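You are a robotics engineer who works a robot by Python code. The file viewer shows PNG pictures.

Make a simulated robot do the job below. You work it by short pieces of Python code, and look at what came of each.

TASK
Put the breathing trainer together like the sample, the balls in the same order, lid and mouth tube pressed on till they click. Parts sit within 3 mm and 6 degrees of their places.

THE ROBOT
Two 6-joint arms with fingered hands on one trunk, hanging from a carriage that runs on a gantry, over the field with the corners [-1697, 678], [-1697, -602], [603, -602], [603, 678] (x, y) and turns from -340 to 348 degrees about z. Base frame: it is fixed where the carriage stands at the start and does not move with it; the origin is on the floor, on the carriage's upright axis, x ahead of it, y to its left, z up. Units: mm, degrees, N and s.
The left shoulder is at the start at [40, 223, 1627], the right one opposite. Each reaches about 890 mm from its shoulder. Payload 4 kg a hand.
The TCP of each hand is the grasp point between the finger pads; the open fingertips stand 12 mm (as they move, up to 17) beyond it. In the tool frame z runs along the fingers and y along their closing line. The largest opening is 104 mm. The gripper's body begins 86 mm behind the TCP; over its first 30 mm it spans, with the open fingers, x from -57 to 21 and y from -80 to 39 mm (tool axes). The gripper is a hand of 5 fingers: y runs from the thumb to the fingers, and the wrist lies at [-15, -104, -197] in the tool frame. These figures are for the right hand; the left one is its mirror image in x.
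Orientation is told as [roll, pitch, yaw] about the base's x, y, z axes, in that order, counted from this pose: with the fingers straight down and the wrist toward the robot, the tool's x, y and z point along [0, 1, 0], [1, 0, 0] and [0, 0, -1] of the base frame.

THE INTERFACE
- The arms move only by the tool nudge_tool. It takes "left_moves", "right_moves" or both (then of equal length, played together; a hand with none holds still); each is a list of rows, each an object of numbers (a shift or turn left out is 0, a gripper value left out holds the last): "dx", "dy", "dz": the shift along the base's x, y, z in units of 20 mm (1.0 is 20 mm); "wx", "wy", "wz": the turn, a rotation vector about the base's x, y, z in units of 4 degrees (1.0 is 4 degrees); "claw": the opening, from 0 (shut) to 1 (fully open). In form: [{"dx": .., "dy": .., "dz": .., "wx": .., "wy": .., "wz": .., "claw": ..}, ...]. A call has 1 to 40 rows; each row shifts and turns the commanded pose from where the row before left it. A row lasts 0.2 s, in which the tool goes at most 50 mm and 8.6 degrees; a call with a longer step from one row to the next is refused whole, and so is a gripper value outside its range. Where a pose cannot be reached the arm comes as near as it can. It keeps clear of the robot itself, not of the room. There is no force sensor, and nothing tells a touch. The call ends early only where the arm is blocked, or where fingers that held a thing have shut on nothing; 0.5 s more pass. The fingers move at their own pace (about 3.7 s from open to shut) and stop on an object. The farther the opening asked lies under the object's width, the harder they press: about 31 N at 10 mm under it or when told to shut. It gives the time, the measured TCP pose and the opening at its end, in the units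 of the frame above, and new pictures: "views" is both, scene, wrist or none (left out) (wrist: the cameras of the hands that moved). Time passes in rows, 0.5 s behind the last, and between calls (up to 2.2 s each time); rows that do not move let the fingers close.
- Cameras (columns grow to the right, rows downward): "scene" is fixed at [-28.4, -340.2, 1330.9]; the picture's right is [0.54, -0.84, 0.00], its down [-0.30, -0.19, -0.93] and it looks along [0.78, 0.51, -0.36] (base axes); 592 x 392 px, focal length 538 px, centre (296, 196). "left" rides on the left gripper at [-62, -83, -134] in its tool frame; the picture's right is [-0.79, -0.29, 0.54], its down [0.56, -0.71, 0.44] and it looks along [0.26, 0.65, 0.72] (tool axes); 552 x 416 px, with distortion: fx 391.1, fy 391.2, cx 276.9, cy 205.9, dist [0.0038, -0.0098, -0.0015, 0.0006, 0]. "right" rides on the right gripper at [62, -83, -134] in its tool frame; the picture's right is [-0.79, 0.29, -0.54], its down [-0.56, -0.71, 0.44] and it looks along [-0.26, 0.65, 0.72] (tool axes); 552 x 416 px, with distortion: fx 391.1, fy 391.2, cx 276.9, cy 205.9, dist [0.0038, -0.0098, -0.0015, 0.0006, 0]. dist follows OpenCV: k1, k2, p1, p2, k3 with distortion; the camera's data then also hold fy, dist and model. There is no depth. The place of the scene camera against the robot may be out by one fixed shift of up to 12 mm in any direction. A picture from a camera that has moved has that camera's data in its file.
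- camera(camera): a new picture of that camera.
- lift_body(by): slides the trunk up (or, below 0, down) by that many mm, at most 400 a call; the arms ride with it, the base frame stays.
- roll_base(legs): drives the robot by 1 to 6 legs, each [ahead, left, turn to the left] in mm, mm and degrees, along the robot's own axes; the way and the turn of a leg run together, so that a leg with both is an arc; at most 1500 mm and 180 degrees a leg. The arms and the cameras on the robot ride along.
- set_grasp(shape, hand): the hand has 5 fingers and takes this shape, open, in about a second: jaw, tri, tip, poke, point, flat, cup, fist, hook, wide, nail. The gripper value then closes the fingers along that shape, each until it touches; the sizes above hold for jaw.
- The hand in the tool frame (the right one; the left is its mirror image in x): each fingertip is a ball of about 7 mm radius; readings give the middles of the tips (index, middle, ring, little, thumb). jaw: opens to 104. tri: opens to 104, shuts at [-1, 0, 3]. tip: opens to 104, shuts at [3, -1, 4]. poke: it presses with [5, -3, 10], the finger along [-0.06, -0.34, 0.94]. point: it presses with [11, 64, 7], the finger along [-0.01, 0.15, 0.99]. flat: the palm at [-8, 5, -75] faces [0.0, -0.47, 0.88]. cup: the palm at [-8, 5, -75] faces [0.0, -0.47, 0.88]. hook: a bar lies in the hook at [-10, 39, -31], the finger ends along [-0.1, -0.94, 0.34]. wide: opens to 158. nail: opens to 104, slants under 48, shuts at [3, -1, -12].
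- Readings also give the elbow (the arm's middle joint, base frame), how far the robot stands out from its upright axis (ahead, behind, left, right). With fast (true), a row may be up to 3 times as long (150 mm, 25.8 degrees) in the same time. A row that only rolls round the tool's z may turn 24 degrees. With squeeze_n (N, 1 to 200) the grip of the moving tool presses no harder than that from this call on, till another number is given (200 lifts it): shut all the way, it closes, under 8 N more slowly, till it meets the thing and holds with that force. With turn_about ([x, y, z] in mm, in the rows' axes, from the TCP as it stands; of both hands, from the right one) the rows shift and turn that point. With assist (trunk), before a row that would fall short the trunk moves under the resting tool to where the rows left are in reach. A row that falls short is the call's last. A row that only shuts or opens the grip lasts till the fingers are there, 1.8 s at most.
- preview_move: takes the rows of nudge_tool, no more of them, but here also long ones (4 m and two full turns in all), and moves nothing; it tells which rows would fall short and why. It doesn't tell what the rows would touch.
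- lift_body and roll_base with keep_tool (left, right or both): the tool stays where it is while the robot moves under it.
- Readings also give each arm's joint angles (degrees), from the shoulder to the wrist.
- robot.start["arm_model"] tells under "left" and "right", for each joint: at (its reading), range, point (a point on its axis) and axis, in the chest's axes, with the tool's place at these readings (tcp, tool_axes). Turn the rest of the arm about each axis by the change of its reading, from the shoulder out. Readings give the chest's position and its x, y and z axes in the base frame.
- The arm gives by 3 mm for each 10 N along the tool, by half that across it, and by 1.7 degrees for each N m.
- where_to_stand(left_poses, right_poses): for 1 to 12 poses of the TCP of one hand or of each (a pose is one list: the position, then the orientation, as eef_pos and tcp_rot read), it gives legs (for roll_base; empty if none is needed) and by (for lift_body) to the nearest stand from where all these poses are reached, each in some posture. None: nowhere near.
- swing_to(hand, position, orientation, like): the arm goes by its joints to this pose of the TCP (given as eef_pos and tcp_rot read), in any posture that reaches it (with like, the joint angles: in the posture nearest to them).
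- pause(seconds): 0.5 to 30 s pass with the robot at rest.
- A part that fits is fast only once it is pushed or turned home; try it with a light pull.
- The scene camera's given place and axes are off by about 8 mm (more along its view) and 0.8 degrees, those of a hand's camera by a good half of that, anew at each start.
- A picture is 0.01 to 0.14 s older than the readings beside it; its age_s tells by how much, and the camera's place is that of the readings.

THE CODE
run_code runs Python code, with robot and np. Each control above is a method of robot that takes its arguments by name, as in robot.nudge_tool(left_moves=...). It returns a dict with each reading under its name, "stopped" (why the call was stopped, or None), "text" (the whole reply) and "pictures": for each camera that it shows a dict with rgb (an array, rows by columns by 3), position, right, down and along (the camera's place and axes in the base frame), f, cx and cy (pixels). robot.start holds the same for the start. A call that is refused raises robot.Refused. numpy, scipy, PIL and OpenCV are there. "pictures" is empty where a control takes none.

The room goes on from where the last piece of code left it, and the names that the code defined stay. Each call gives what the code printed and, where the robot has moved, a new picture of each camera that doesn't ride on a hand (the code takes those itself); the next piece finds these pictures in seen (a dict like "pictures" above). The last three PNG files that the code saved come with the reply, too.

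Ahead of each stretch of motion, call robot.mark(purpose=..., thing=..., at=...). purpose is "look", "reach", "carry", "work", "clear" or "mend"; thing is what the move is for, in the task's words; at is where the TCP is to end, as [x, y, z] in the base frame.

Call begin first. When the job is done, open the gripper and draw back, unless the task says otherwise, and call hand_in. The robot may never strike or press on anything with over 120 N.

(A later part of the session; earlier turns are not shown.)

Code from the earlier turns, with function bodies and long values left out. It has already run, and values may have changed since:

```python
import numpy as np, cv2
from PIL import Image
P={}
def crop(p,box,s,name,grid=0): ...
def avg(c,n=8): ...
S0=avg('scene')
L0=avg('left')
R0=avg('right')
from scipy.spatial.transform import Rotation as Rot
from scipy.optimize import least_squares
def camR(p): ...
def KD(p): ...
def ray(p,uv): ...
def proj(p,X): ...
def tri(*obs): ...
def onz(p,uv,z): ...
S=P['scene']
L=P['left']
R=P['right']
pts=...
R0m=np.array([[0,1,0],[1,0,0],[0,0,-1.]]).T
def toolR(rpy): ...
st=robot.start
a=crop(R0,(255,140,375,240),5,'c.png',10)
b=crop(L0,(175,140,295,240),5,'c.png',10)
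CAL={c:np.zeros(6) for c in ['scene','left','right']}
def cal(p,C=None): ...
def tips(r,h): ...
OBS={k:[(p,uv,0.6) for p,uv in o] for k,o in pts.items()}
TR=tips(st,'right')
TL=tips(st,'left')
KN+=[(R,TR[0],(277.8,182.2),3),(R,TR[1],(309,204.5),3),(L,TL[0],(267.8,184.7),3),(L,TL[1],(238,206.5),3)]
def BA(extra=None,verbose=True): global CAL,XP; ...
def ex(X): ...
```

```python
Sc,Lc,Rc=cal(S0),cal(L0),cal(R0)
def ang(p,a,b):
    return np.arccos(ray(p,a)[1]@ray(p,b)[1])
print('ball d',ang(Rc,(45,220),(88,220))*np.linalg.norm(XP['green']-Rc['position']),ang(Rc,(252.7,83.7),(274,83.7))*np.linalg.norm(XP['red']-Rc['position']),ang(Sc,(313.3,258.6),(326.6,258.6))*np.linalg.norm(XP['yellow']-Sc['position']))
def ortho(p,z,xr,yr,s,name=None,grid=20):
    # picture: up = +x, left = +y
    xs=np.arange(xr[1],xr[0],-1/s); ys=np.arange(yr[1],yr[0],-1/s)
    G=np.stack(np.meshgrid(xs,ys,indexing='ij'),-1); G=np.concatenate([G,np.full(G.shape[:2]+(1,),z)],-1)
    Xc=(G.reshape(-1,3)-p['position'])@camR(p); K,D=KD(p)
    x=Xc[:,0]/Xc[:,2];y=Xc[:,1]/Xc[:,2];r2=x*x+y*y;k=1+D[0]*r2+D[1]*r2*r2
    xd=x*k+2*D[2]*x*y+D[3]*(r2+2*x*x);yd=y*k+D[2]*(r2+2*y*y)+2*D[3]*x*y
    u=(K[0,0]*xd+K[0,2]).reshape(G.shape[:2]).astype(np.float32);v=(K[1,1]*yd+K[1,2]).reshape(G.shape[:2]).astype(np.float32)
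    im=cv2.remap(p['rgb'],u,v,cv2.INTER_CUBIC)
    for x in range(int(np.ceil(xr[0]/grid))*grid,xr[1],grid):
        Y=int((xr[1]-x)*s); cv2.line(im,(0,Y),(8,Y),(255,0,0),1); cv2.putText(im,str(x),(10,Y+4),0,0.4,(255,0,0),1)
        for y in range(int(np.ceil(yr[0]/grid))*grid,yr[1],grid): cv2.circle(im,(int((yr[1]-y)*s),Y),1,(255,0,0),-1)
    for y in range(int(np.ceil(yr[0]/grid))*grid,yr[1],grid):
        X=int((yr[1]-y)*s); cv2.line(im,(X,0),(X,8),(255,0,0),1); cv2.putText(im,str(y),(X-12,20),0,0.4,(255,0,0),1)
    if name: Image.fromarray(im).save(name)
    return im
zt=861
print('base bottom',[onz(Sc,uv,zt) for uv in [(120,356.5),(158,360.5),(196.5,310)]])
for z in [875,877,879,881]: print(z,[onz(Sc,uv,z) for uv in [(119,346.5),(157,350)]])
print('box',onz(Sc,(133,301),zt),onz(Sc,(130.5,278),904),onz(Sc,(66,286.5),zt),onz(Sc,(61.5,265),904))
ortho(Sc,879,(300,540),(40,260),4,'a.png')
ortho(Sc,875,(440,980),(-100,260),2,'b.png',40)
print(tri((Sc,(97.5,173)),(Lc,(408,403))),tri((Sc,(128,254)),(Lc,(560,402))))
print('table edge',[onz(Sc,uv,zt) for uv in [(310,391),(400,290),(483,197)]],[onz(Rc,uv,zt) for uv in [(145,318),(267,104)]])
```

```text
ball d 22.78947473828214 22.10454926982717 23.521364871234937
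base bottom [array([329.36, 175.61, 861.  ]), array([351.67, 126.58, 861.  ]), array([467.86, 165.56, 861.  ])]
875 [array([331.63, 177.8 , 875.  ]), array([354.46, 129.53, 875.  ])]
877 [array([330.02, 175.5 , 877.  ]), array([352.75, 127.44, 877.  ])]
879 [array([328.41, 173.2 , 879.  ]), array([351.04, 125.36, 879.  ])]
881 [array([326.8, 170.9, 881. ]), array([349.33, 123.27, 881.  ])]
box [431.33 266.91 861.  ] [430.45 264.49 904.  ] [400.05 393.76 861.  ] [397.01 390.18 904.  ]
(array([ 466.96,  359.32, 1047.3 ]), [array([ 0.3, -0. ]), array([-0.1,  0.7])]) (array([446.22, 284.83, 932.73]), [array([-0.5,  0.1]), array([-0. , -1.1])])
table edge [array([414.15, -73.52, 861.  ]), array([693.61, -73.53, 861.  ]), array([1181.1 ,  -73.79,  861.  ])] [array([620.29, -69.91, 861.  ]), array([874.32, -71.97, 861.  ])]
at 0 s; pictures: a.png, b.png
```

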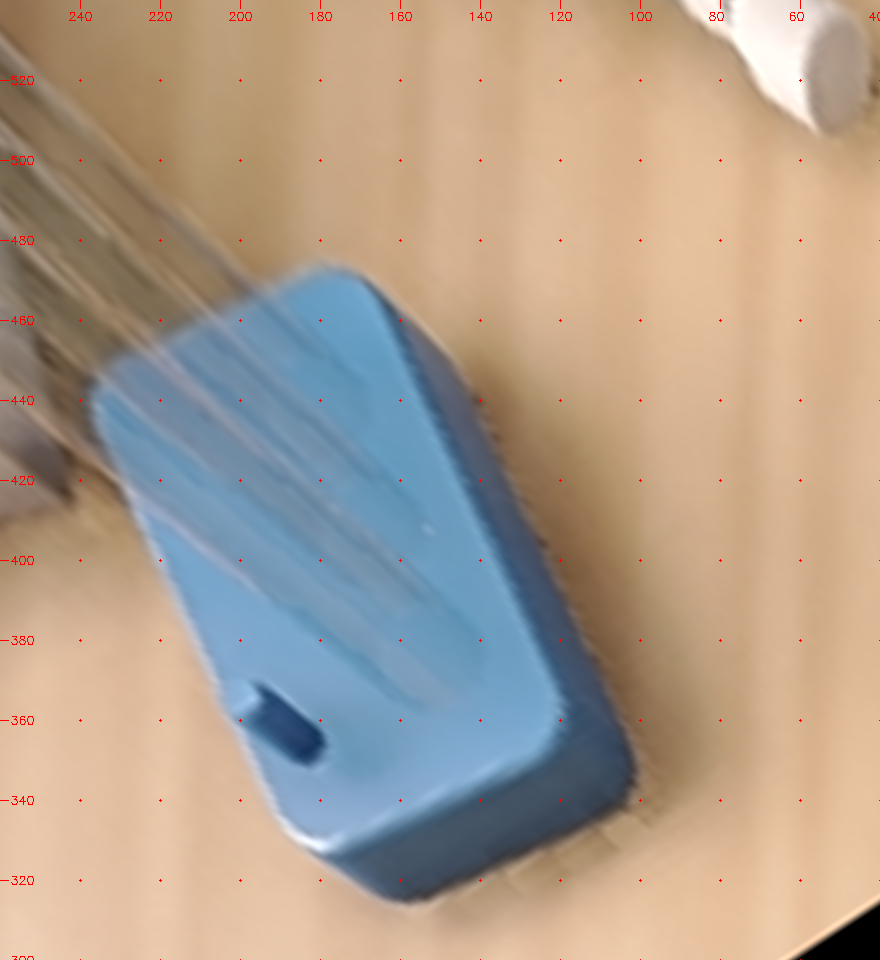

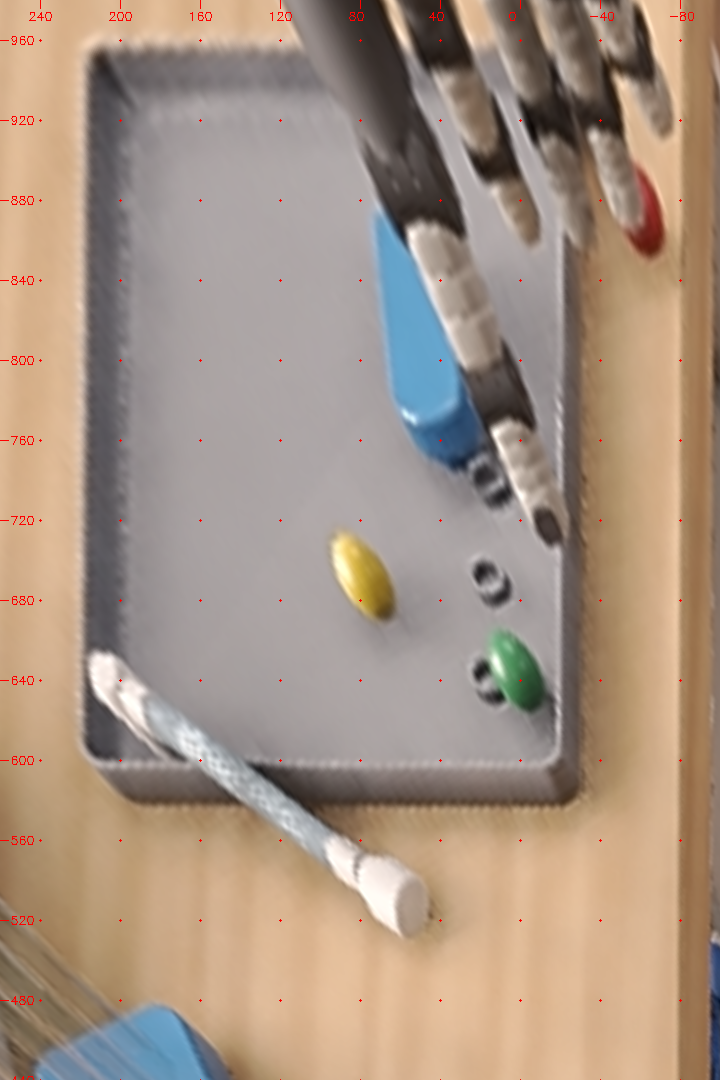

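```python
AM=robot.start['arm_model']
IDX=[0,1,3,4,5,6]
def rv(a,t):
    a=np.array(a);a=a/np.linalg.norm(a);K=np.array([[0,-a[2],a[1]],[a[2],0,-a[0]],[-a[1],a[0],0]]);t=np.radians(t)
    return np.eye(3)+np.sin(t)*K+(1-np.cos(t))*K@K
def fk(h,q,full=False):
    m=AM[h];Rm=np.eye(3);t=np.zeros(3);ps=[];axs=[]
    for j in IDX:
        p=np.array(m['point'][j]);ps.append(Rm@p+t);axs.append(Rm@np.array(m['axis'][j]))
        Rj=rv(m['axis'][j],q[j]-m['at'][j]); t=t+Rm@(p-Rj@p); Rm=Rm@Rj
    X=Rm@np.array(m['tcp'])+t;T=Rm@np.array(m['tool_axes']).T
    return (X,T,np.array(ps),np.array(axs)) if full else (X,T)
def ik(h,X,T,q0,stand):
    Rz=rv([0,0,1],stand[3]);Xc=Rz.T@(np.array(X)-stand[:3]);Tc=Rz.T@T
    q=np.array(q0,float);rg=np.array(AM[h]['range'])
    for it in range(60):
        x,t,ps,axs=fk(h,q,True)
        e=np.r_[Xc-x,200*Rot.from_matrix(Tc@t.T).as_rotvec()]
        if np.linalg.norm(e)<0.2: break
        J=np.vstack([np.cross(axs,x-ps).T,200*axs.T])
        dq=np.degrees(np.linalg.solve(J.T@J+25*np.eye(6),J.T@e)); dq*=min(1,20/np.abs(dq).max())
        q[IDX]+=dq;q=np.clip(q,rg[:,0],rg[:,1])
    return q,np.linalg.norm(e),np.min(np.minimum(q-rg[:,0],rg[:,1]-q)[IDX])
print(ik('right',st['right_eef_pos'],toolR([0,0,0]),[30,0,0,40,0,-40,0],np.array([0,0,1627.7,0])))
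poses=[[644,2,880,0,0,0],[692,78,880,0,0,30],[883,-57,878,0,0,0],[378,154,1010,0,0,60],[440,182,1010,0,0,60],[800,42,882,0,0,93],[409,168,1005,0,0,114],[612,182,890,0,0,-32],[355,185,905,0,0,132]]
print(robot.where_to_stand(right_poses=poses)['text'])
import itertools,time
t0=time.time();out=[]
for x,y,z,hd in itertools.product([100,200,300,400],[-300,-150,0,150],[1430,1530],[0,25,50]):
    stand=np.array([x,y,z,hd],float);ms=[]
    for p in poses:
        q,e,m=ik('right',p[:3],toolR(p[3:]),[20,20,0,70,0,-50,0],stand); ms.append(m if e<1 else -e)
        if e>1: break
    out.append((min(ms),x,y,z,hd))
out.sort(reverse=True);print(out[:15],time.time()-t0)
```

```text
(array([ 43.84, -10.6 ,   0.  ,   2.  , -88.24, -10.52,  89.48]), np.float64(84.7225825226232), np.float64(0.0))
legs: None
by: None
[(np.float64(-4.2135788977673485), 200, -300, 1430, 50), (np.float64(-6.759994817779378), 100, 0, 1530, 50), (np.float64(-7.588599913123265), 100, 0, 1430, 25), (np.float64(-9.872137132621246), 100, 150, 1530, 50), (np.float64(-11.760443591205709), 400, 150, 1530, 0), (np.float64(-18.25295374858013), 100, -150, 1430, 25), (np.float64(-24.345525031384536), 200, -300, 1530, 50), (np.float64(-28.803434442920498), 200, -150, 1530, 25), (np.float64(-30.846455346002536), 400, 150, 1430, 50), (np.float64(-34.42894309825595), 300, 150, 1430, 0), (np.float64(-39.253153268081384), 400, 0, 1530, 25), (np.float64(-39.74288916850405), 300, -300, 1530, 50), (np.float64(-47.95437184276385), 100, -300, 1430, 50), (np.float64(-48.5772022537074), 100, 0, 1530, 0), (np.float64(-52.58123514212148), 200, 150, 1530, 0)] 2.11250901222229
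at 0 s; pictures: scene
```

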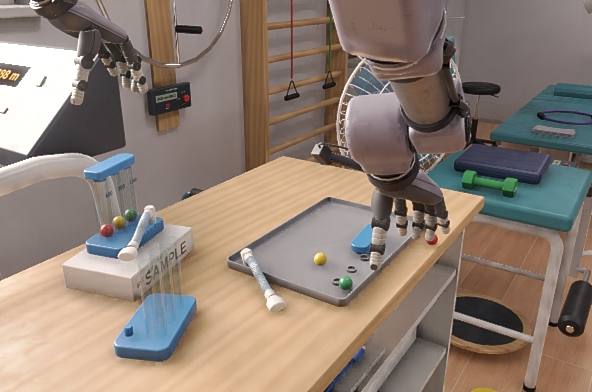

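```python
rng=np.random.default_rng(0)
def ikall(h,X,T,stand,n=12):
    rg=np.array(AM[h]['range']);sols=[]
    seeds=[[20,20,0,70,a,b,c] for a,b,c in [(0,-50,0),(90,-50,-90),(-90,-50,90),(90,50,-90),(-90,50,90),(150,40,-150),(-150,40,150),(0,40,0),(90,-50,90),(-90,-50,-90),(90,50,90),(-90,50,-90)]]
    for s in seeds[:n]:
        q,e,m=ik(h,X,T,s,stand)
        if e<0.5 and not any(np.abs(q-q2).max()<3 for q2,_ in sols): sols.append((q,m))
    return sols
stand=np.array([0,0,1450,0.])
for X in [(450,-250,880),(450,0,880),(450,150,880),(600,-150,880)]:
    print(X)
    for yaw in [-90,-60,-30,0,30,60,90,120,150]:
        print('  ',yaw,[(q[IDX].round().astype(int).tolist()) for q,m in ikall('right',X,toolR([0,0,yaw]),stand)])
```

```text
(450, -250, 880)
   -90 [[10, -15, 68, -52, -85, 101], [9, -4, 87, 139, 95, -93]]
   -60 [[1, -14, 80, -50, -67, 73], [0, -1, 96, 147, 78, -118]]
   -30 [[-4, -11, 89, -33, -54, 38]]
   0 [[-6, -3, 96, -3, -53, 0]]
   30 [[-3, 6, 97, 25, -62, -34], [-2, 21, 82, -134, 51, 137]]
   60 [[5, 11, 90, 44, -76, -63], [6, 21, 70, -121, 66, 101]]
   90 [[15, 11, 77, 47, -93, -90], [17, 19, 57, -124, 85, 73]]
   120 [[25, 6, 62, 38, -107, -119], [27, 16, 44, -138, 99, 46]]
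   150 [[33, 1, 48, 19, -113, -148], [34, 12, 37, -157, 107, 20]]
(450, 0, 880)
   -90 []
   -60 []
   -30 []
   0 []
   30 []
   60 [[6, -9, 75, -155, 64, 112]]
   90 [[16, -21, 72, 17, -85, -86], [16, -8, 62, -150, 79, 86]]
   120 [[27, -20, 55, 17, -96, -109], [28, -9, 44, -154, 90, 61]]
   150 [[42, -22, 25, 11, -95, -133]]
(450, 150, 880)
   -90 []
   -60 []
   -30 []
   0 []
   30 []
   60 []
   90 [[24, -22, 43, -161, 64, 91]]
   120 []
   150 []
(600, -150, 880)
   -90 []
   -60 [[35, -18, 27, -58, -63, 97], [32, -11, 51, 135, 71, -105]]
   -30 [[24, -16, 48, -48, -49, 57], [23, -6, 65, 151, 57, -140]]
   0 [[21, -13, 59, -18, -44, 10]]
   30 [[25, -7, 60, 13, -53, -34], [26, 5, 50, -149, 47, 133]]
   60 [[35, -3, 46, 32, -65, -69], [38, 6, 27, -133, 56, 93]]
   90 []
   120 []
   150 []
at 0 s; pictures: none, as the robot has not moved
```

```python
def best(h,X,yaws,stand,tilt=0):
    b=(-99,None,None)
    for yaw in yaws:
        q,e,m=ik(h,X,toolR([0,tilt,yaw]),[10,15,0,80,0,-60,0],stand)
        if e<1:
            m=min(m,abs(q[5])-10,q[3]-15)
            if m>b[0]: b=(m,yaw,q)
    return b
G=[((883,-57,878),[0,-20,-40]),((378,154,1060),[0,-30,-60]),((800,42,882),[-87]),((409,168,1030),[-66]),((644,2,880),[0,-20]),((692,78,880),[0,-30]),((440,182,1010),[0,-30,-60])]
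t0=time.time();out=[]
for x,y,z,hd in itertools.product([150,200,250,300,350],[-300,-200,-100,0,100,200],[1400,1450,1500,1550],[0,-15,-30,-45]):
    stand=np.array([x,y,z,hd],float);ms=[]
    for X,yaws in G:
        m=best('left',X,yaws,stand)[0]; ms.append(round(float(m)))
        if m<0: break
    out.append((min(ms),x,y,z,hd,ms))
out.sort(reverse=True)
for o in out[:25]: print(o)
print([o for o in out if o[4]==0][:5],time.time()-t0)
```

```text
(-99, 350, 200, 1550, 0, [-99])
(-99, 350, 200, 1550, -15, [-99])
(-99, 350, 200, 1550, -30, [-99])
(-99, 350, 200, 1550, -45, [14, -99])
(-99, 350, 200, 1500, 0, [-99])
(-99, 350, 200, 1500, -15, [-99])
(-99, 350, 200, 1500, -30, [4, -99])
(-99, 350, 200, 1500, -45, [14, -99])
(-99, 350, 200, 1450, 0, [-99])
(-99, 350, 200, 1450, -15, [-99])
(-99, 350, 200, 1450, -30, [1, -99])
(-99, 350, 200, 1450, -45, [13, -99])
(-99, 350, 200, 1400, 0, [-99])
(-99, 350, 200, 1400, -15, [-99])
(-99, 350, 200, 1400, -30, [-99])
(-99, 350, 200, 1400, -45, [11, -99])
(-99, 350, 100, 1550, 0, [-99])
(-99, 350, 100, 1550, -15, [-99])
(-99, 350, 100, 1550, -30, [11, -99])
(-99, 350, 100, 1550, -45, [21, -99])
(-99, 350, 100, 1500, 0, [-99])
(-99, 350, 100, 1500, -15, [-99])
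(-99, 350, 100, 1500, -30, [9, -99])
(-99, 350, 100, 1500, -45, [21, -99])
(-99, 350, 100, 1450, 0, [-99])
[(-99, 350, 200, 1550, 0, [-99]), (-99, 350, 200, 1500, 0, [-99]), (-99, 350, 200, 1450, 0, [-99]), (-99, 350, 200, 1400, 0, [-99]), (-99, 350, 100, 1550, 0, [-99])] 23.208683490753174
at 0 s; pictures: none, as the robot has not moved
```

```python
for dz,yaw in [(620,0),(490,0),(440,0),(620,-40),(490,-40),(620,-87),(490,-66)]:
    print('depth',dz,'yaw',yaw,' cols y=100..600')
    for x in range(750,0,-75):
        print('  ',x,[ (lambda m:'  .' if m<-50 else '%3d'%m)(best('left',(x,y,1500-dz),[yaw],np.array([0,0,1500,0.]))[0]) for y in range(100,601,100)])
```

```text
depth 620 yaw 0  cols y=100..600
   750 ['  .', '  .', '  .', '  .', '  .', '  .']
   675 ['  .', '  .', '  .', '  .', '  .', '  .']
   600 ['  7', ' 16', ' 25', ' 21', '  .', '  .']
   525 ['  3', ' 14', ' 26', ' 30', ' 27', '  .']
   450 ['  0', ' 13', ' 27', ' 31', ' 27', ' 27']
   375 ['  .', ' 11', ' 27', ' 28', ' 22', ' 22']
   300 ['  .', '  9', ' 28', ' 22', ' 14', ' 13']
   225 ['  .', '  8', ' 20', ' 13', '  3', '  2']
   150 ['  .', '  7', ' 11', '  2', ' -8', '  4']
   75 ['  .', '  5', '  0', '  .', '  .', ' 11']
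depth 490 yaw 0  cols y=100..600
   750 ['  .', '  .', '  .', '  .', '  .', '  .']
   675 ['  5', ' 15', ' 26', ' 30', '  .', '  .']
   600 ['  1', ' 13', ' 26', ' 39', ' 44', '  .']
   525 ['  .', ' 11', ' 27', ' 43', ' 45', ' 42']
   450 ['  .', '  8', ' 29', ' 37', ' 39', ' 34']
   375 ['  .', '  4', ' 22', ' 27', ' 25', ' 15']
   300 ['  .', '  .', ' 14', ' 21', '  .', '  .']
   225 ['  .', '  .', '  9', '  1', '  .', '  .']
   150 ['  .', '  .', '  2', '  .', '  .', '  .']
   75 ['  .', '  .', '  .', '  .', '  .', '  .']
depth 440 yaw 0  cols y=100..600
   750 ['  .', '  8', '  0', '  .', '  .', '  .']
   675 ['  4', ' 14', ' 26', ' 37', ' 20', '  .']
   600 ['  .', ' 12', ' 27', ' 41', ' 51', ' 28']
   525 ['  .', '  9', ' 28', ' 44', ' 51', ' 46']
   450 ['  .', '  5', ' 26', ' 30', ' 39', ' 34']
   375 ['  .', '  0', ' 14', ' 19', '  .', '  .']
   300 ['  .', '  .', '  5', '  .', '  .', '  .']
   225 ['  .', '  .', '  0', '  .', '  .', '  .']
   150 ['  .', '  .', '  .', '  .', '  .', '  .']
   75 ['  .', '  .', '  .', '  .', '  .', '  .']
depth 620 yaw -40  cols y=100..600
   750 ['  .', '  .', '  .', '  .', '  .', '  .']
   675 ['  .', '  .', '  .', '  .', '  .', '  .']
   600 [' 13', ' 23', '  4', '  .', '  .', '  .']
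   525 [' 11', ' 23', ' 34', ' 33', '  .', '  .']
   450 ['  8', ' 22', ' 36', ' 46', ' 33', '  .']
   375 ['  6', ' 22', ' 39', ' 41', ' 43', '  .']
   300 ['  3', ' 23', ' 39', ' 33', ' 34', ' 33']
   225 ['  1', ' 23', ' 28', ' 23', ' 24', ' 42']
   150 ['  0', ' 19', ' 17', ' 12', ' 17', ' 33']
   75 ['  1', '  8', '  6', '  4', ' 10', ' 19']
depth 490 yaw -40  cols y=100..600
   750 ['  .', '  .', '  .', '  .', '  .', '  .']
   675 [' 13', ' 22', ' 21', '  .', '  .', '  .']
   600 [' 10', ' 22', ' 35', ' 44', '  .', '  .']
   525 ['  6', ' 22', ' 38', ' 43', ' 43', '  .']
   450 ['  2', ' 22', ' 36', ' 45', ' 52', ' 40']
   375 ['  .', ' 22', ' 24', ' 32', ' 35', ' 47']
   300 ['  .', ' 12', ' 15', ' 15', '  5', ' 30']
   225 ['  .', '  5', '  9', '  .', '  .', '  .']
   150 ['  .', '  1', '  .', '  .', '  .', '  .']
   75 ['  .', '  .', '  .', '  .', '  .', '  .']
depth 620 yaw -87  cols y=100..600
   750 ['  .', '  .', '  .', '  .', '  .', '  .']
   675 ['  .', '  .', '  .', '  .', '  .', '  .']
   600 ['  .', '  .', '  .', '  .', '  .', '  .']
   525 [' 16', ' 21', '  .', '  .', '  .', '  .']
   450 [' 14', ' 26', ' 30', ' 21', '  .', '  .']
   375 [' 13', ' 27', ' 29', ' 29', ' 12', '  .']
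   300 [' 11', ' 28', ' 33', ' 35', ' 31', '  .']
   225 ['  9', ' 29', ' 39', ' 43', ' 39', '  .']
   150 ['  7', ' 29', ' 28', ' 28', ' 35', ' 31']
   75 ['  6', ' 19', ' 16', ' 16', ' 21', ' 29']
depth 490 yaw -66  cols y=100..600
   750 ['  .', '  .', '  .', '  .', '  .', '  .']
   675 ['  .', '  .', '  .', '  .', '  .', '  .']
   600 [' 14', ' 25', ' 31', '  .', '  .', '  .']
   525 [' 12', ' 25', ' 27', ' 28', ' 20', '  .']
   450 ['  9', ' 23', ' 28', ' 33', ' 30', '  .']
   375 ['  5', ' 23', ' 30', ' 41', ' 43', ' 29']
   300 ['  0', ' 15', ' 19', ' 30', ' 36', ' 43']
   225 ['  .', '  7', ' 12', '  .', '  .', ' 21']
   150 ['  .', '  1', '  .', '  .', '  .', '  .']
   75 ['  .', '  .', '  .', '  .', '  .', '  .']
at 0 s; pictures: none, as the robot has not moved
```

```python
def bestR(X,opts,stand):
    b=(-99,None,None)
    for tilt,yaw in opts:
        for s in ([10,15,0,80,0,-60,0],):
            q,e,m=ik('right',X,toolR([0,tilt,yaw]),s,stand)
            if e<1 and q[5]<0:
                m=min(m,abs(q[5])-10,q[3]-15)
                if m>b[0]: b=(m,yaw,q)
    return b
G=[((883,-57,878),[(0,20),(0,45)]),((378,154,1050),[(0,70),(0,100)]),((800,42,882),[(0,93)]),((409,168,1030),[(0,114)]),((644,2,880),[(0,25)]),((692,78,880),[(0,60)]),((580,130,882),[(20,-32)]),((400,200,905),[(20,125)])]
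t0=time.time();out=[]
for x,y,z,hd in itertools.product([100,175,250,325,400],[-450,-375,-300,-225,-150],[1430,1480,1530],[45,60,75,90]):
    stand=np.array([x,y,z,hd],float);ms=[]
    for X,o in G:
        m=bestR(X,o,stand)[0]; ms.append(round(float(m)))
        if m<0: break
    out.append((min(ms),len(ms),x,y,z,hd,ms))
out.sort(reverse=True)
for o in out[:25]: print(o)
print(time.time()-t0)
```

```text
(19, 8, 100, -300, 1430, 90, [23, 19, 30, 25, 40, 28, 19, 29])
(14, 8, 175, -375, 1480, 90, [30, 14, 30, 24, 38, 31, 31, 20])
(13, 8, 175, -375, 1430, 90, [38, 13, 30, 24, 41, 40, 20, 20])
(12, 8, 175, -300, 1530, 90, [18, 12, 24, 24, 38, 21, 32, 20])
(12, 8, 100, -375, 1430, 90, [29, 28, 12, 32, 49, 33, 26, 28])
(11, 8, 175, -300, 1480, 90, [27, 11, 21, 25, 41, 29, 24, 19])
(11, 8, 100, -225, 1480, 90, [11, 14, 29, 19, 30, 16, 25, 30])
(10, 8, 100, -150, 1480, 75, [17, 10, 36, 18, 38, 24, 25, 15])
(10, 8, 100, -225, 1430, 90, [14, 10, 20, 12, 23, 19, 17, 26])
(9, 8, 175, -225, 1530, 90, [13, 9, 18, 25, 36, 17, 31, 19])
(9, 8, 175, -300, 1430, 90, [32, 9, 17, 24, 39, 36, 14, 19])
(8, 8, 100, -225, 1480, 75, [21, 8, 21, 21, 42, 29, 29, 14])
(7, 8, 175, -225, 1480, 90, [20, 7, 10, 18, 31, 24, 21, 18])
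(7, 8, 100, -300, 1480, 90, [17, 25, 7, 32, 44, 23, 28, 29])
(6, 8, 100, -150, 1430, 75, [22, 6, 34, 11, 34, 29, 16, 14])
(6, 8, 100, -225, 1430, 75, [30, 6, 41, 20, 44, 37, 19, 13])
(6, 8, 100, -300, 1430, 75, [32, 6, 24, 18, 39, 39, 25, 13])
(5, 8, 175, -150, 1530, 90, [5, 6, 14, 16, 25, 10, 31, 18])
(2, 8, 175, -150, 1480, 90, [12, 2, 6, 8, 19, 16, 22, 17])
(1, 8, 250, -375, 1530, 90, [31, 3, 24, 13, 27, 26, 21, 1])
(1, 8, 100, -150, 1480, 90, [1, 7, 26, 10, 17, 6, 27, 32])
(0, 8, 250, -375, 1480, 90, [40, 0, 27, 11, 28, 36, 24, 13])
(-1, 3, 175, -225, 1430, 90, [12, 4, -1])
(-2, 1, 100, -450, 1430, 90, [-2])
(-4, 1, 100, -150, 1530, 90, [-4])
12.577334642410278
at 0 s; pictures: none, as the robot has not moved
```

```python
def bestL(X,opts,stand):
    b=(-99,None,None)
    for tilt,yaw in opts:
        for s in ([10,15,0,80,0,-60,0],):
            q,e,m=ik('left',X,toolR([0,tilt,yaw]),s,stand)
            if e<1 and q[5]<0:
                m=min(m,abs(q[5])-10,q[3]-15)
                if m>b[0]: b=(m,yaw,q)
    return b
def search(G,xs,ys,zs,hs,n=10):
    out=[]
    for x,y,z,hd in itertools.product(xs,ys,zs,hs):
        stand=np.array([x,y,z,hd],float);ms=[];yw=[]
        for X,o in G:
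            m,yy,q=bestL(X,o,stand); ms.append(round(float(m)));yw.append(yy)
            if m<0: break
        out.append((min(ms),len(ms),x,y,z,hd,ms,yw))
    out.sort(key=lambda o:o[:2],reverse=True)
    for o in out[:n]: print(o)
    print()
G=[((378,154,1040),[(0,-20),(0,-50)]),((644,2,880),[(0,0),(0,-20)]),((692,78,880),[(0,0),(0,-20)]),((409,168,1040),[(0,-20),(0,-50)])]
for hs in [[0],[15]]: search(G,[50,100,150,200],[-300,-250,-200,-150],[1480,1530,1580,1627],hs,8)
print('far');search([((883,-57,878),[(0,0),(0,-20)]),((800,42,882),[(0,-87)])],[300,350,400,450],[-300,-250,-200],[1530,1580],[0],6)
print('tube');search([((580,130,882),[(20,-32)]),((400,200,905),[(20,120)]),((400,200,960),[(20,120)])],[-50,0,50,100,150,200],[-250,-200,-150,-100,-50,0],[1480,1530,1580],[0],6)
```

```text
(19, 4, 100, -200, 1530, 0, [19, 20, 21, 24], [-50, -20, -20, -50])
(19, 4, 150, -200, 1580, 0, [20, 20, 19, 26], [-50, -20, -20, -50])
(17, 4, 50, -200, 1480, 0, [17, 20, 21, 23], [-50, -20, 0, -50])
(15, 4, 150, -150, 1580, 0, [19, 15, 18, 23], [-50, -20, -20, -50])
(14, 4, 100, -150, 1530, 0, [15, 14, 23, 19], [-50, -20, -20, -50])
(13, 4, 50, -150, 1480, 0, [13, 14, 19, 18], [-50, -20, -20, -50])
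(13, 4, 200, -150, 1580, 0, [13, 14, 23, 18], [-50, -20, -20, -50])
(11, 4, 100, -250, 1530, 0, [11, 25, 18, 21], [-20, -20, 0, -50])

(20, 4, 200, -300, 1530, 15, [28, 20, 26, 33], [-50, -20, -20, -50])
(18, 4, 150, -300, 1480, 15, [25, 18, 24, 31], [-50, -20, -20, -50])
(14, 4, 200, -250, 1530, 15, [21, 14, 21, 25], [-50, -20, -20, -50])
(13, 4, 150, -250, 1530, 15, [25, 13, 13, 31], [-50, -20, 0, -50])
(12, 4, 150, -250, 1480, 15, [18, 12, 20, 24], [-50, -20, -20, -50])
(9, 4, 200, -250, 1580, 15, [29, 15, 9, 34], [-50, -20, 0, -50])
(9, 4, 200, -200, 1580, 15, [24, 10, 9, 28], [-50, -20, -20, -50])
(8, 4, 150, -200, 1530, 15, [20, 8, 12, 25], [-50, -20, 0, -50])

far
(24, 2, 350, -300, 1530, 0, [24, 25], [-20, -87])
(24, 2, 400, -300, 1530, 0, [24, 33], [-20, -87])
(24, 2, 450, -300, 1530, 0, [24, 33], [-20, -87])
(24, 2, 450, -300, 1580, 0, [24, 39], [-20, -87])
(19, 2, 350, -250, 1530, 0, [19, 35], [-20, -87])
(19, 2, 400, -250, 1580, 0, [19, 32], [-20, -87])

tube
(34, 3, 200, -250, 1580, 0, [37, 41, 34], [-32, 120, 120])
(31, 3, 150, -250, 1580, 0, [35, 40, 31], [-32, 120, 120])
(31, 3, 200, -200, 1580, 0, [32, 36, 31], [-32, 120, 120])
(28, 3, 200, -250, 1530, 0, [40, 35, 28], [-32, 120, 120])
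(27, 3, 150, -200, 1580, 0, [31, 35, 27], [-32, 120, 120])
(26, 3, 150, -150, 1580, 0, [26, 28, 26], [-32, 120, 120])
at 0 s; pictures: none, as the robot has not moved
```

```python
leg=onz(Sc,(535,390),0);print('bench leg',leg)
for z in [500,600,700,800]: print(z,onz(Sc,(557,240),z),onz(Sc,(570,222),z))
for s in [(150,-200,-50),(400,-250,-50)]:
    print(proj(Sc,np.array(st['right_eef_pos'])+s))
# sample tube and loose tube
for z in [870,875,880]: print(z,onz(Sc,(277,306),z))
crop(S0,(230,238,300,320),12,'a.png',5)
crop(S0,(110,195,175,270),12,'b.png',5)
g=S0['rgb'][225:345,130:195].astype(float); g2=np.clip(g+3*(cv2.GaussianBlur(g,(0,0),0.6)-cv2.GaussianBlur(g,(0,0),2.5)),0,255).astype(np.uint8)
t=S0['rgb'].copy();t[225:345,130:195]=g2; crop(t,(120,225,200,345),9,'c.png',5);
```

```text
bench leg [1674.03 -228.19    0.  ]
500 [1851.61 -187.66  500.  ] [2039.29 -202.37  500.  ]
600 [1624.82 -206.97  600.  ] [1789.96 -219.91  600.  ]
700 [1398.03 -226.27  700.  ] [1540.64 -237.45  700.  ]
800 [1171.24 -245.57  800.  ] [1291.31 -254.99  800.  ]
[[556.82 270.99]]
[[610.7  220.48]]
870 [533.72  60.27 870.  ]
875 [527.55  55.86 875.  ]
880 [521.38  51.44 880.  ]
at 0 s; pictures: a.png, b.png, c.png
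```

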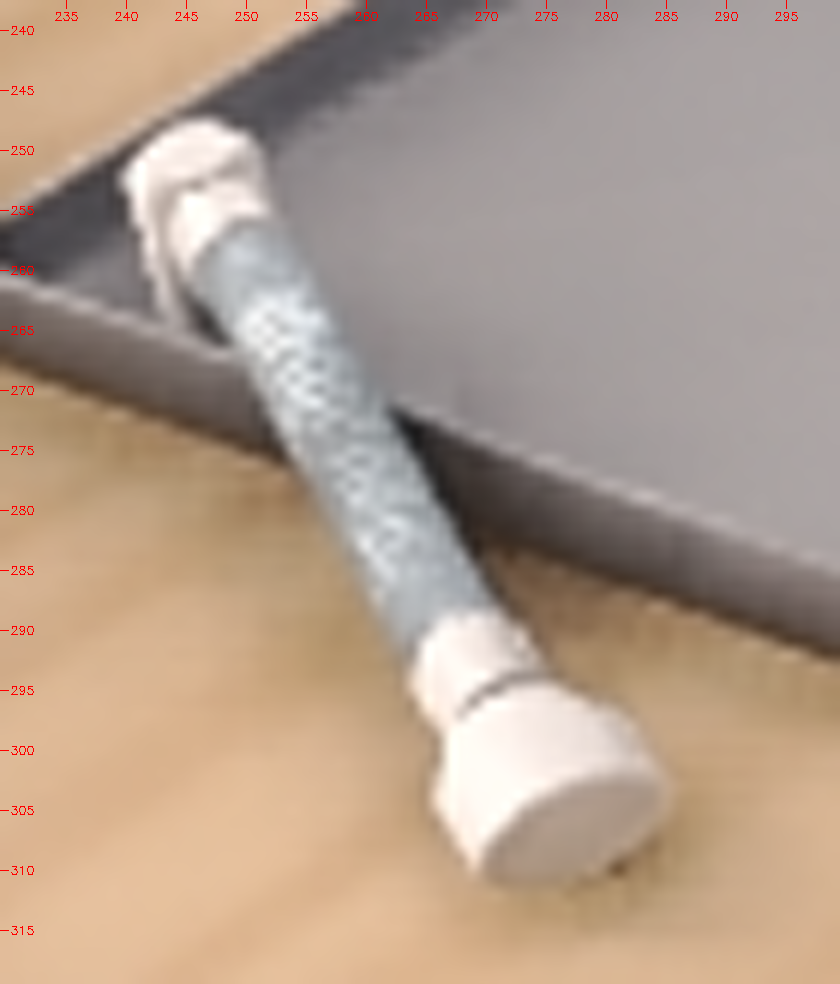

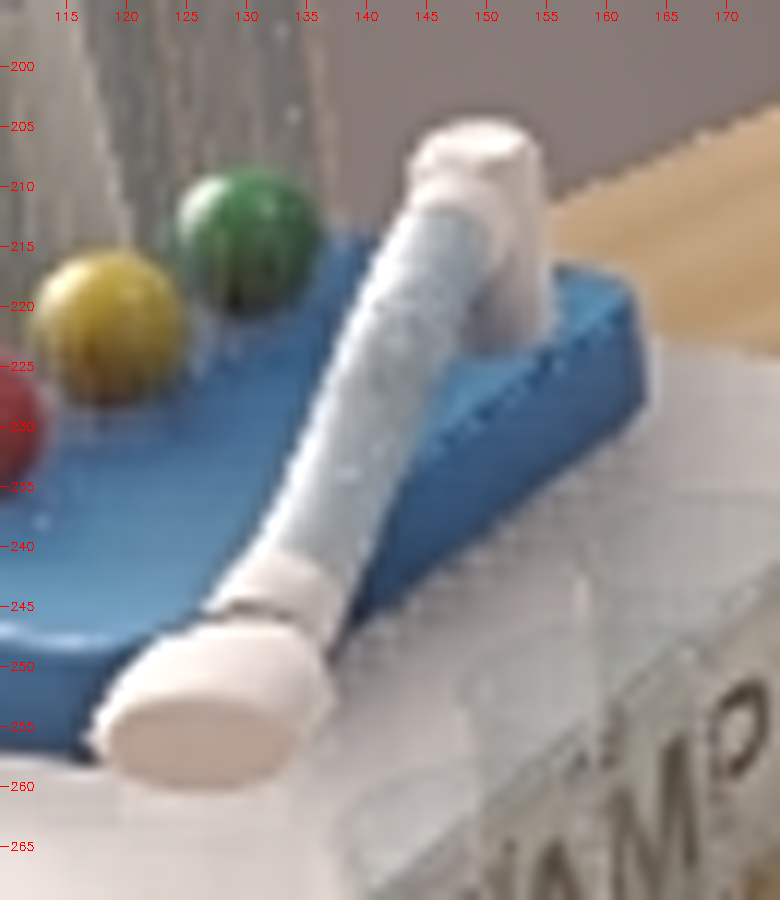

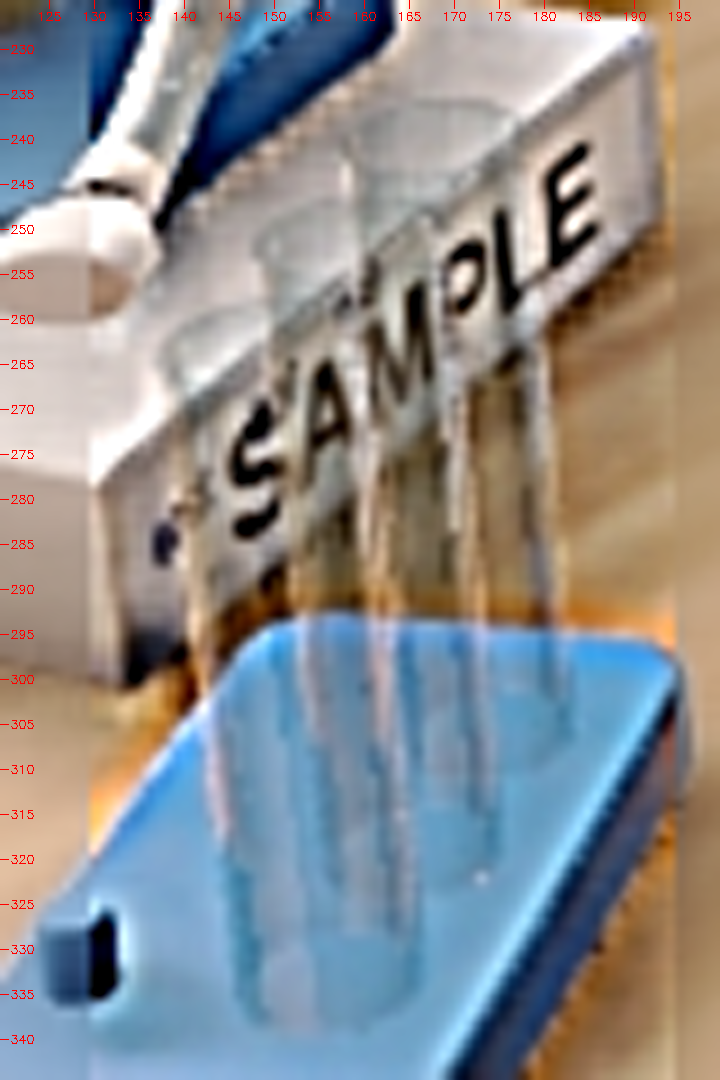

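```python
LOG=[]
def show(r,h='left'):
    global cur
    cur=r;LOG.append(r)
    print('t',r['time'],'stopped',r['stopped'],'pos',r[h+'_eef_pos'],'rot',r[h+'_tcp_rot'],'w',r[h+'_width'],'\n tips',r[h+'_fingertips'],'\n q',r[h+'_joint angles'],'chest',r['chest position'],r['robot x, y, heading'])
    return r
def snap(c,n=4):
    a=[]
    for i in range(n):
        p=robot.camera(camera=c)['pictures'][c]; a.append(p['rgb'].astype(float))
    p=dict(p); p['rgb']=np.mean(a,0).round().astype(np.uint8);p['cam']=c;p['st']=cur; return p
def save(p,name,s=2):
    h,w=p['rgb'].shape[:2]; crop(p,(0,0,w,h),s,name,50)
robot.mark(purpose='reach',thing='green ball',at=[644,2,880])
show(robot.roll_base(legs=[[150,-200,0]]))
L1=snap('left');R1=snap('right')
show(robot.lift_body(by=-55))
show(robot.set_grasp(shape='tri',hand='left'))
print(cur['text'])
L2=snap('left');S2=snap('scene');save(L2,'a.png');save(R1,'b.png')
```

```text
t 2.0 stopped None pos [656.6, 157.9, 1170.3] rot [0.0, 0.0, -0.1] w 103.4 
 tips [[-11.0, 58.3, 2.9], [10.1, 58.8, 4.0], [30.8, 58.5, 0.0], [55.0, 55.6, -18.4], [-0.1, -58.3, 1.6]] 
 q [4.4, 16.7, 0.0, 103.6, 14.8, -70.4, 4.1] chest [149.5, -199.8, 1626.9] [147.0, -200.8, -0.1]
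t 3.5 stopped None pos [656.2, 156.9, 1114.9] rot [0.0, 0.0, -0.1] w 103.4 
 tips [[-11.0, 58.3, 2.9], [10.1, 58.8, 4.0], [30.8, 58.5, 0.0], [55.0, 55.6, -18.4], [-0.1, -58.3, 1.6]] 
 q [4.4, 16.8, 0.0, 103.7, 14.9, -70.5, 4.1] chest [149.3, -200.5, 1572.0] [147.3, -201.2, -0.1]
t 4.4 stopped None pos [656.0, 156.8, 1114.8] rot [0.0, 0.0, -0.1] w 103.8 
 tips [[-11.0, 58.3, 2.9], [10.1, 58.8, 4.0], [25.5, -8.3, -50.1], [41.8, -10.3, -56.0], [-0.1, -58.3, 1.6]] 
 q [4.3, 16.7, 0.0, 103.7, 14.9, -70.5, 4.2] chest [149.2, -200.5, 1572.0] [147.3, -201.2, -0.1]
time: 4.4
left_eef_pos: [656.0, 156.8, 1114.8]
left_tcp_rot: [0.0, 0.0, -0.1]
left_width: 103.8
left_shape: tri
left_fingertips: [[-11.0, 58.3, 2.9], [10.1, 58.8, 4.0], [25.5, -8.3, -50.1], [41.8, -10.3, -56.0], [-0.1, -58.3, 1.6]]
left_joint angles: [4.3, 16.7, 0.0, 103.7, 14.9, -70.5, 4.2]
left_elbow: [243.2, 122.1, 1243.2]
right_eef_pos: [764.8, -287.9, 925.9]
right_tcp_rot: [0.0, -0.1, 0.0]
right_width: 103.8
right_shape: jaw
right_fingertips: [[10.9, 58.0, 3.0], [-10.8, 59.2, 4.1], [-30.4, 58.6, -0.5], [-55.3, 55.1, -19.0], [-0.2, -58.7, 1.7]]
right_joint angles: [40.6, -5.3, 0.0, 15.2, 163.8, 19.5, -164.4]
right_elbow: [436.8, -388.4, 1329.3]
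trunk travel left (down, up): [-744.0, 56.0]
robot x, y, heading: [147.3, -201.2, -0.1]
stands out: [690.0, 94.0, 419.0, 283.0]
chest position: [149.2, -200.5, 1572.0]
chest axes: [[1.0, -0.0001, 0.0], [0.0001, 1.0, 0.0], [0.0, 0.0, 1.0]]
at 4 s; pictures: scene, a.png, b.png
```

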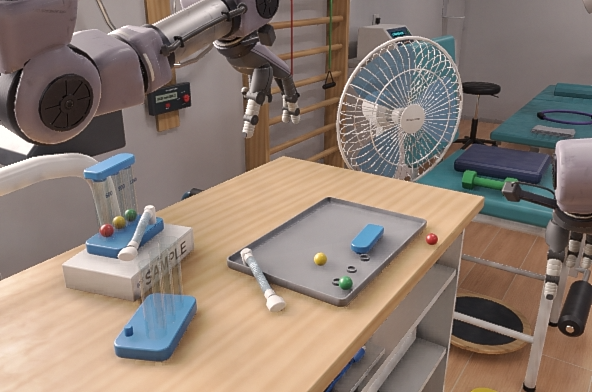

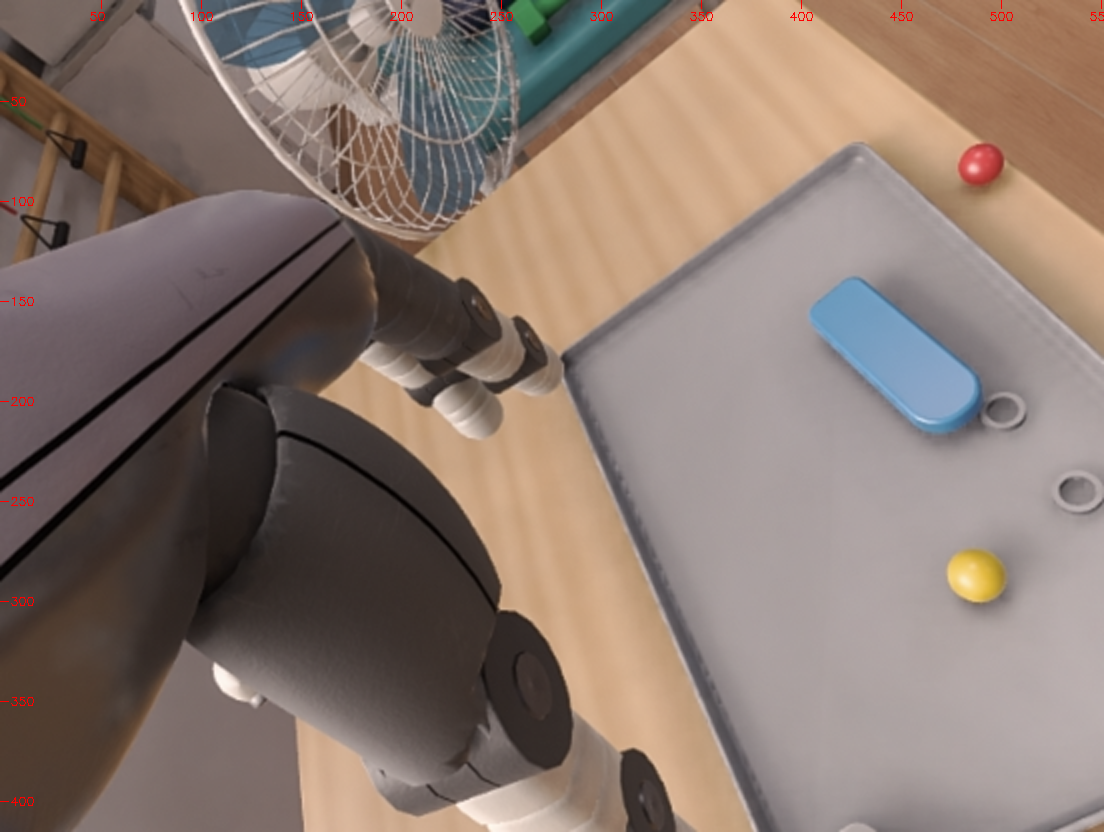

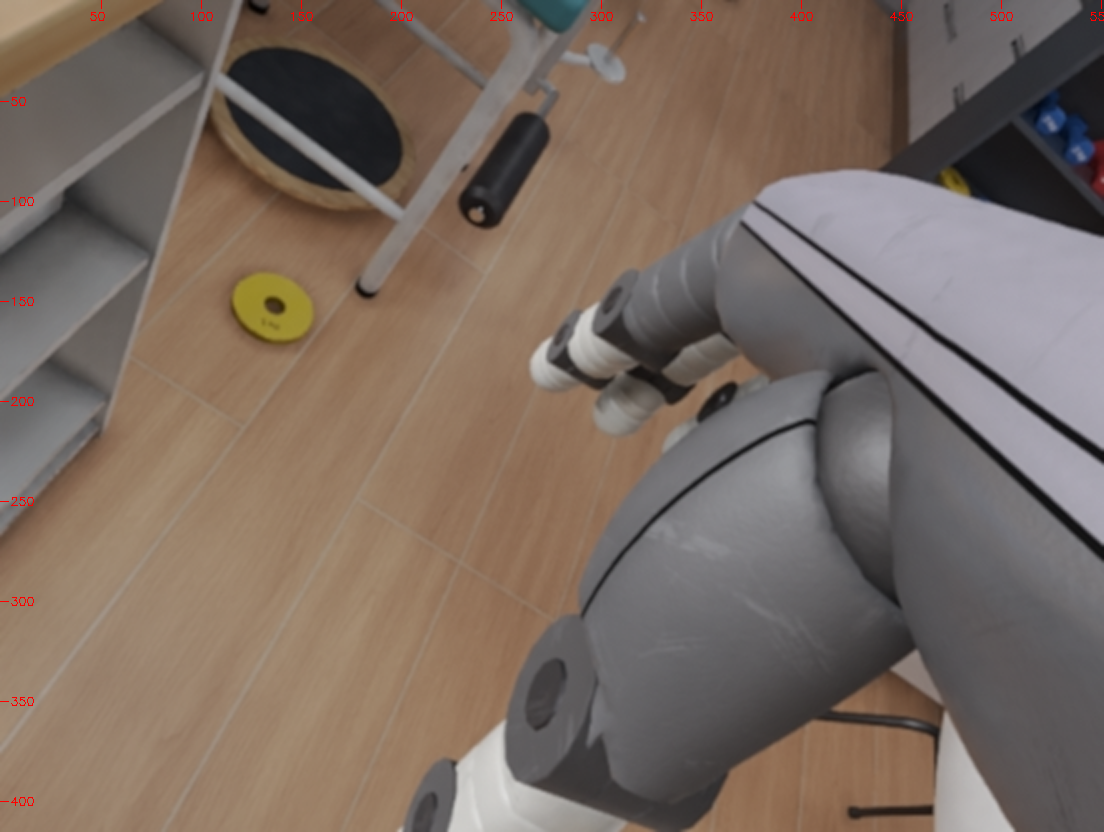

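```python
from scipy.ndimage import map_coordinates
def rays(p,UV):
    K,D=KD(p); n=cv2.undistortPoints(np.array(UV,float).reshape(-1,1,2),K,D)[:,0]
    d=np.c_[n,np.ones(len(n))]; return d/np.linalg.norm(d,axis=1)[:,None]
def samp(img,uv):
    return np.stack([map_coordinates(img[...,c].astype(float),[uv[...,1],uv[...,0]],order=1,mode='nearest') for c in range(3)],-1)
def ballfit(p,uv0,r0,angs=None,rr=0.3):
    uv=np.array(uv0,float);img=cv2.GaussianBlur(p['rgb'],(0,0),0.5)
    angs=np.radians(np.arange(0,360,7.5) if angs is None else np.array(angs))
    for it in range(2):
        rs=np.arange(r0*(1-rr),r0*(1+rr),0.1);E=[]
        for a in angs:
            d=np.array([np.cos(a),np.sin(a)]);g=np.linalg.norm(samp(img,uv+(rs[:,None]+.7)*d)-samp(img,uv+(rs[:,None]-.7)*d),axis=1)
            E.append(uv+rs[g.argmax()]*d)
        D=rays(p,E);c0=rays(p,[uv])[0]
        def f(x):
            c=np.array([x[0],x[1],1]);c/=np.linalg.norm(c);return (np.arccos(np.clip(D@c,-1,1))-x[2])*p['f']
        s=least_squares(f,[c0[0]/c0[2],c0[1]/c0[2],np.median(np.arccos(D@c0))],loss='cauchy',f_scale=0.3,x_scale=1e-3)
        K,Dd=KD(p);uv=cv2.projectPoints(np.array([[s.x[0],s.x[1],1.]]),np.zeros(3),np.zeros(3),K,Dd)[0][0,0]
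    return uv,s.x[2],np.median(np.abs(s.fun))
def addball(k,p,sig=0.4,angs=None,add=True):
    pc=cal(p);uv0=proj(pc,XP[k])[0];dist=np.linalg.norm(XP[k]-pc['position']);zc=(XP[k]-pc['position'])@pc['along']
    if not(5<uv0[0]<p['rgb'].shape[1]-5 and 5<uv0[1]<p['rgb'].shape[0]-5): print(k,'out');return
    uv,a,res=ballfit(p,uv0,11.3*p['f']/zc*(dist/zc)**.5,angs)
    print(k,p['cam'],'pred',uv0,'fit',uv,'diam %.2f'%(2*np.sin(a)*dist),'res %.2f'%res)
    if add: OBS[k].append((p,uv,sig))
    return uv
for k in ['green','yellow','red']:
    OBS[k]=[o for o in OBS[k] if o[0]['cam']!='scene']
    addball(k,S0,add=False)
    for p in [S2,L1,L2]: addball(k,p)
crop(L2,(390,55,552,310),5,'a.png',10);save(L1,'b.png');crop(S2,(330,30,470,260),5,'c.png',10);
```

```text
green scene pred [345.16 282.85] fit [345.34 282.71] diam 21.98 res 0.22
green scene pred [345.16 282.85] fit [345.37 282.74] diam 21.89 res 0.19
green out
green out
yellow scene pred [320.35 258.75] fit [319.89 258.73] diam 22.80 res 0.11
yellow scene pred [320.35 258.75] fit [319.88 258.74] diam 22.78 res 0.13
yellow left pred [494.7  304.43] fit [496.14 302.55] diam 22.55 res 0.11
yellow left pred [486.85 287.04] fit [487.43 287.3 ] diam 22.63 res 0.11
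red scene pred [431.45 238.44] fit [431.13 238.4 ] diam 23.04 res 0.23
red scene pred [431.45 238.44] fit [431.45 238.76] diam 21.91 res 0.15
red left pred [497.51 113.95] fit [496.82 111.18] diam 22.34 res 0.10
red left pred [491.58  82.67] fit [489.99  81.75] diam 22.26 res 0.14
at 4 s; pictures: a.png, b.png, c.png
```

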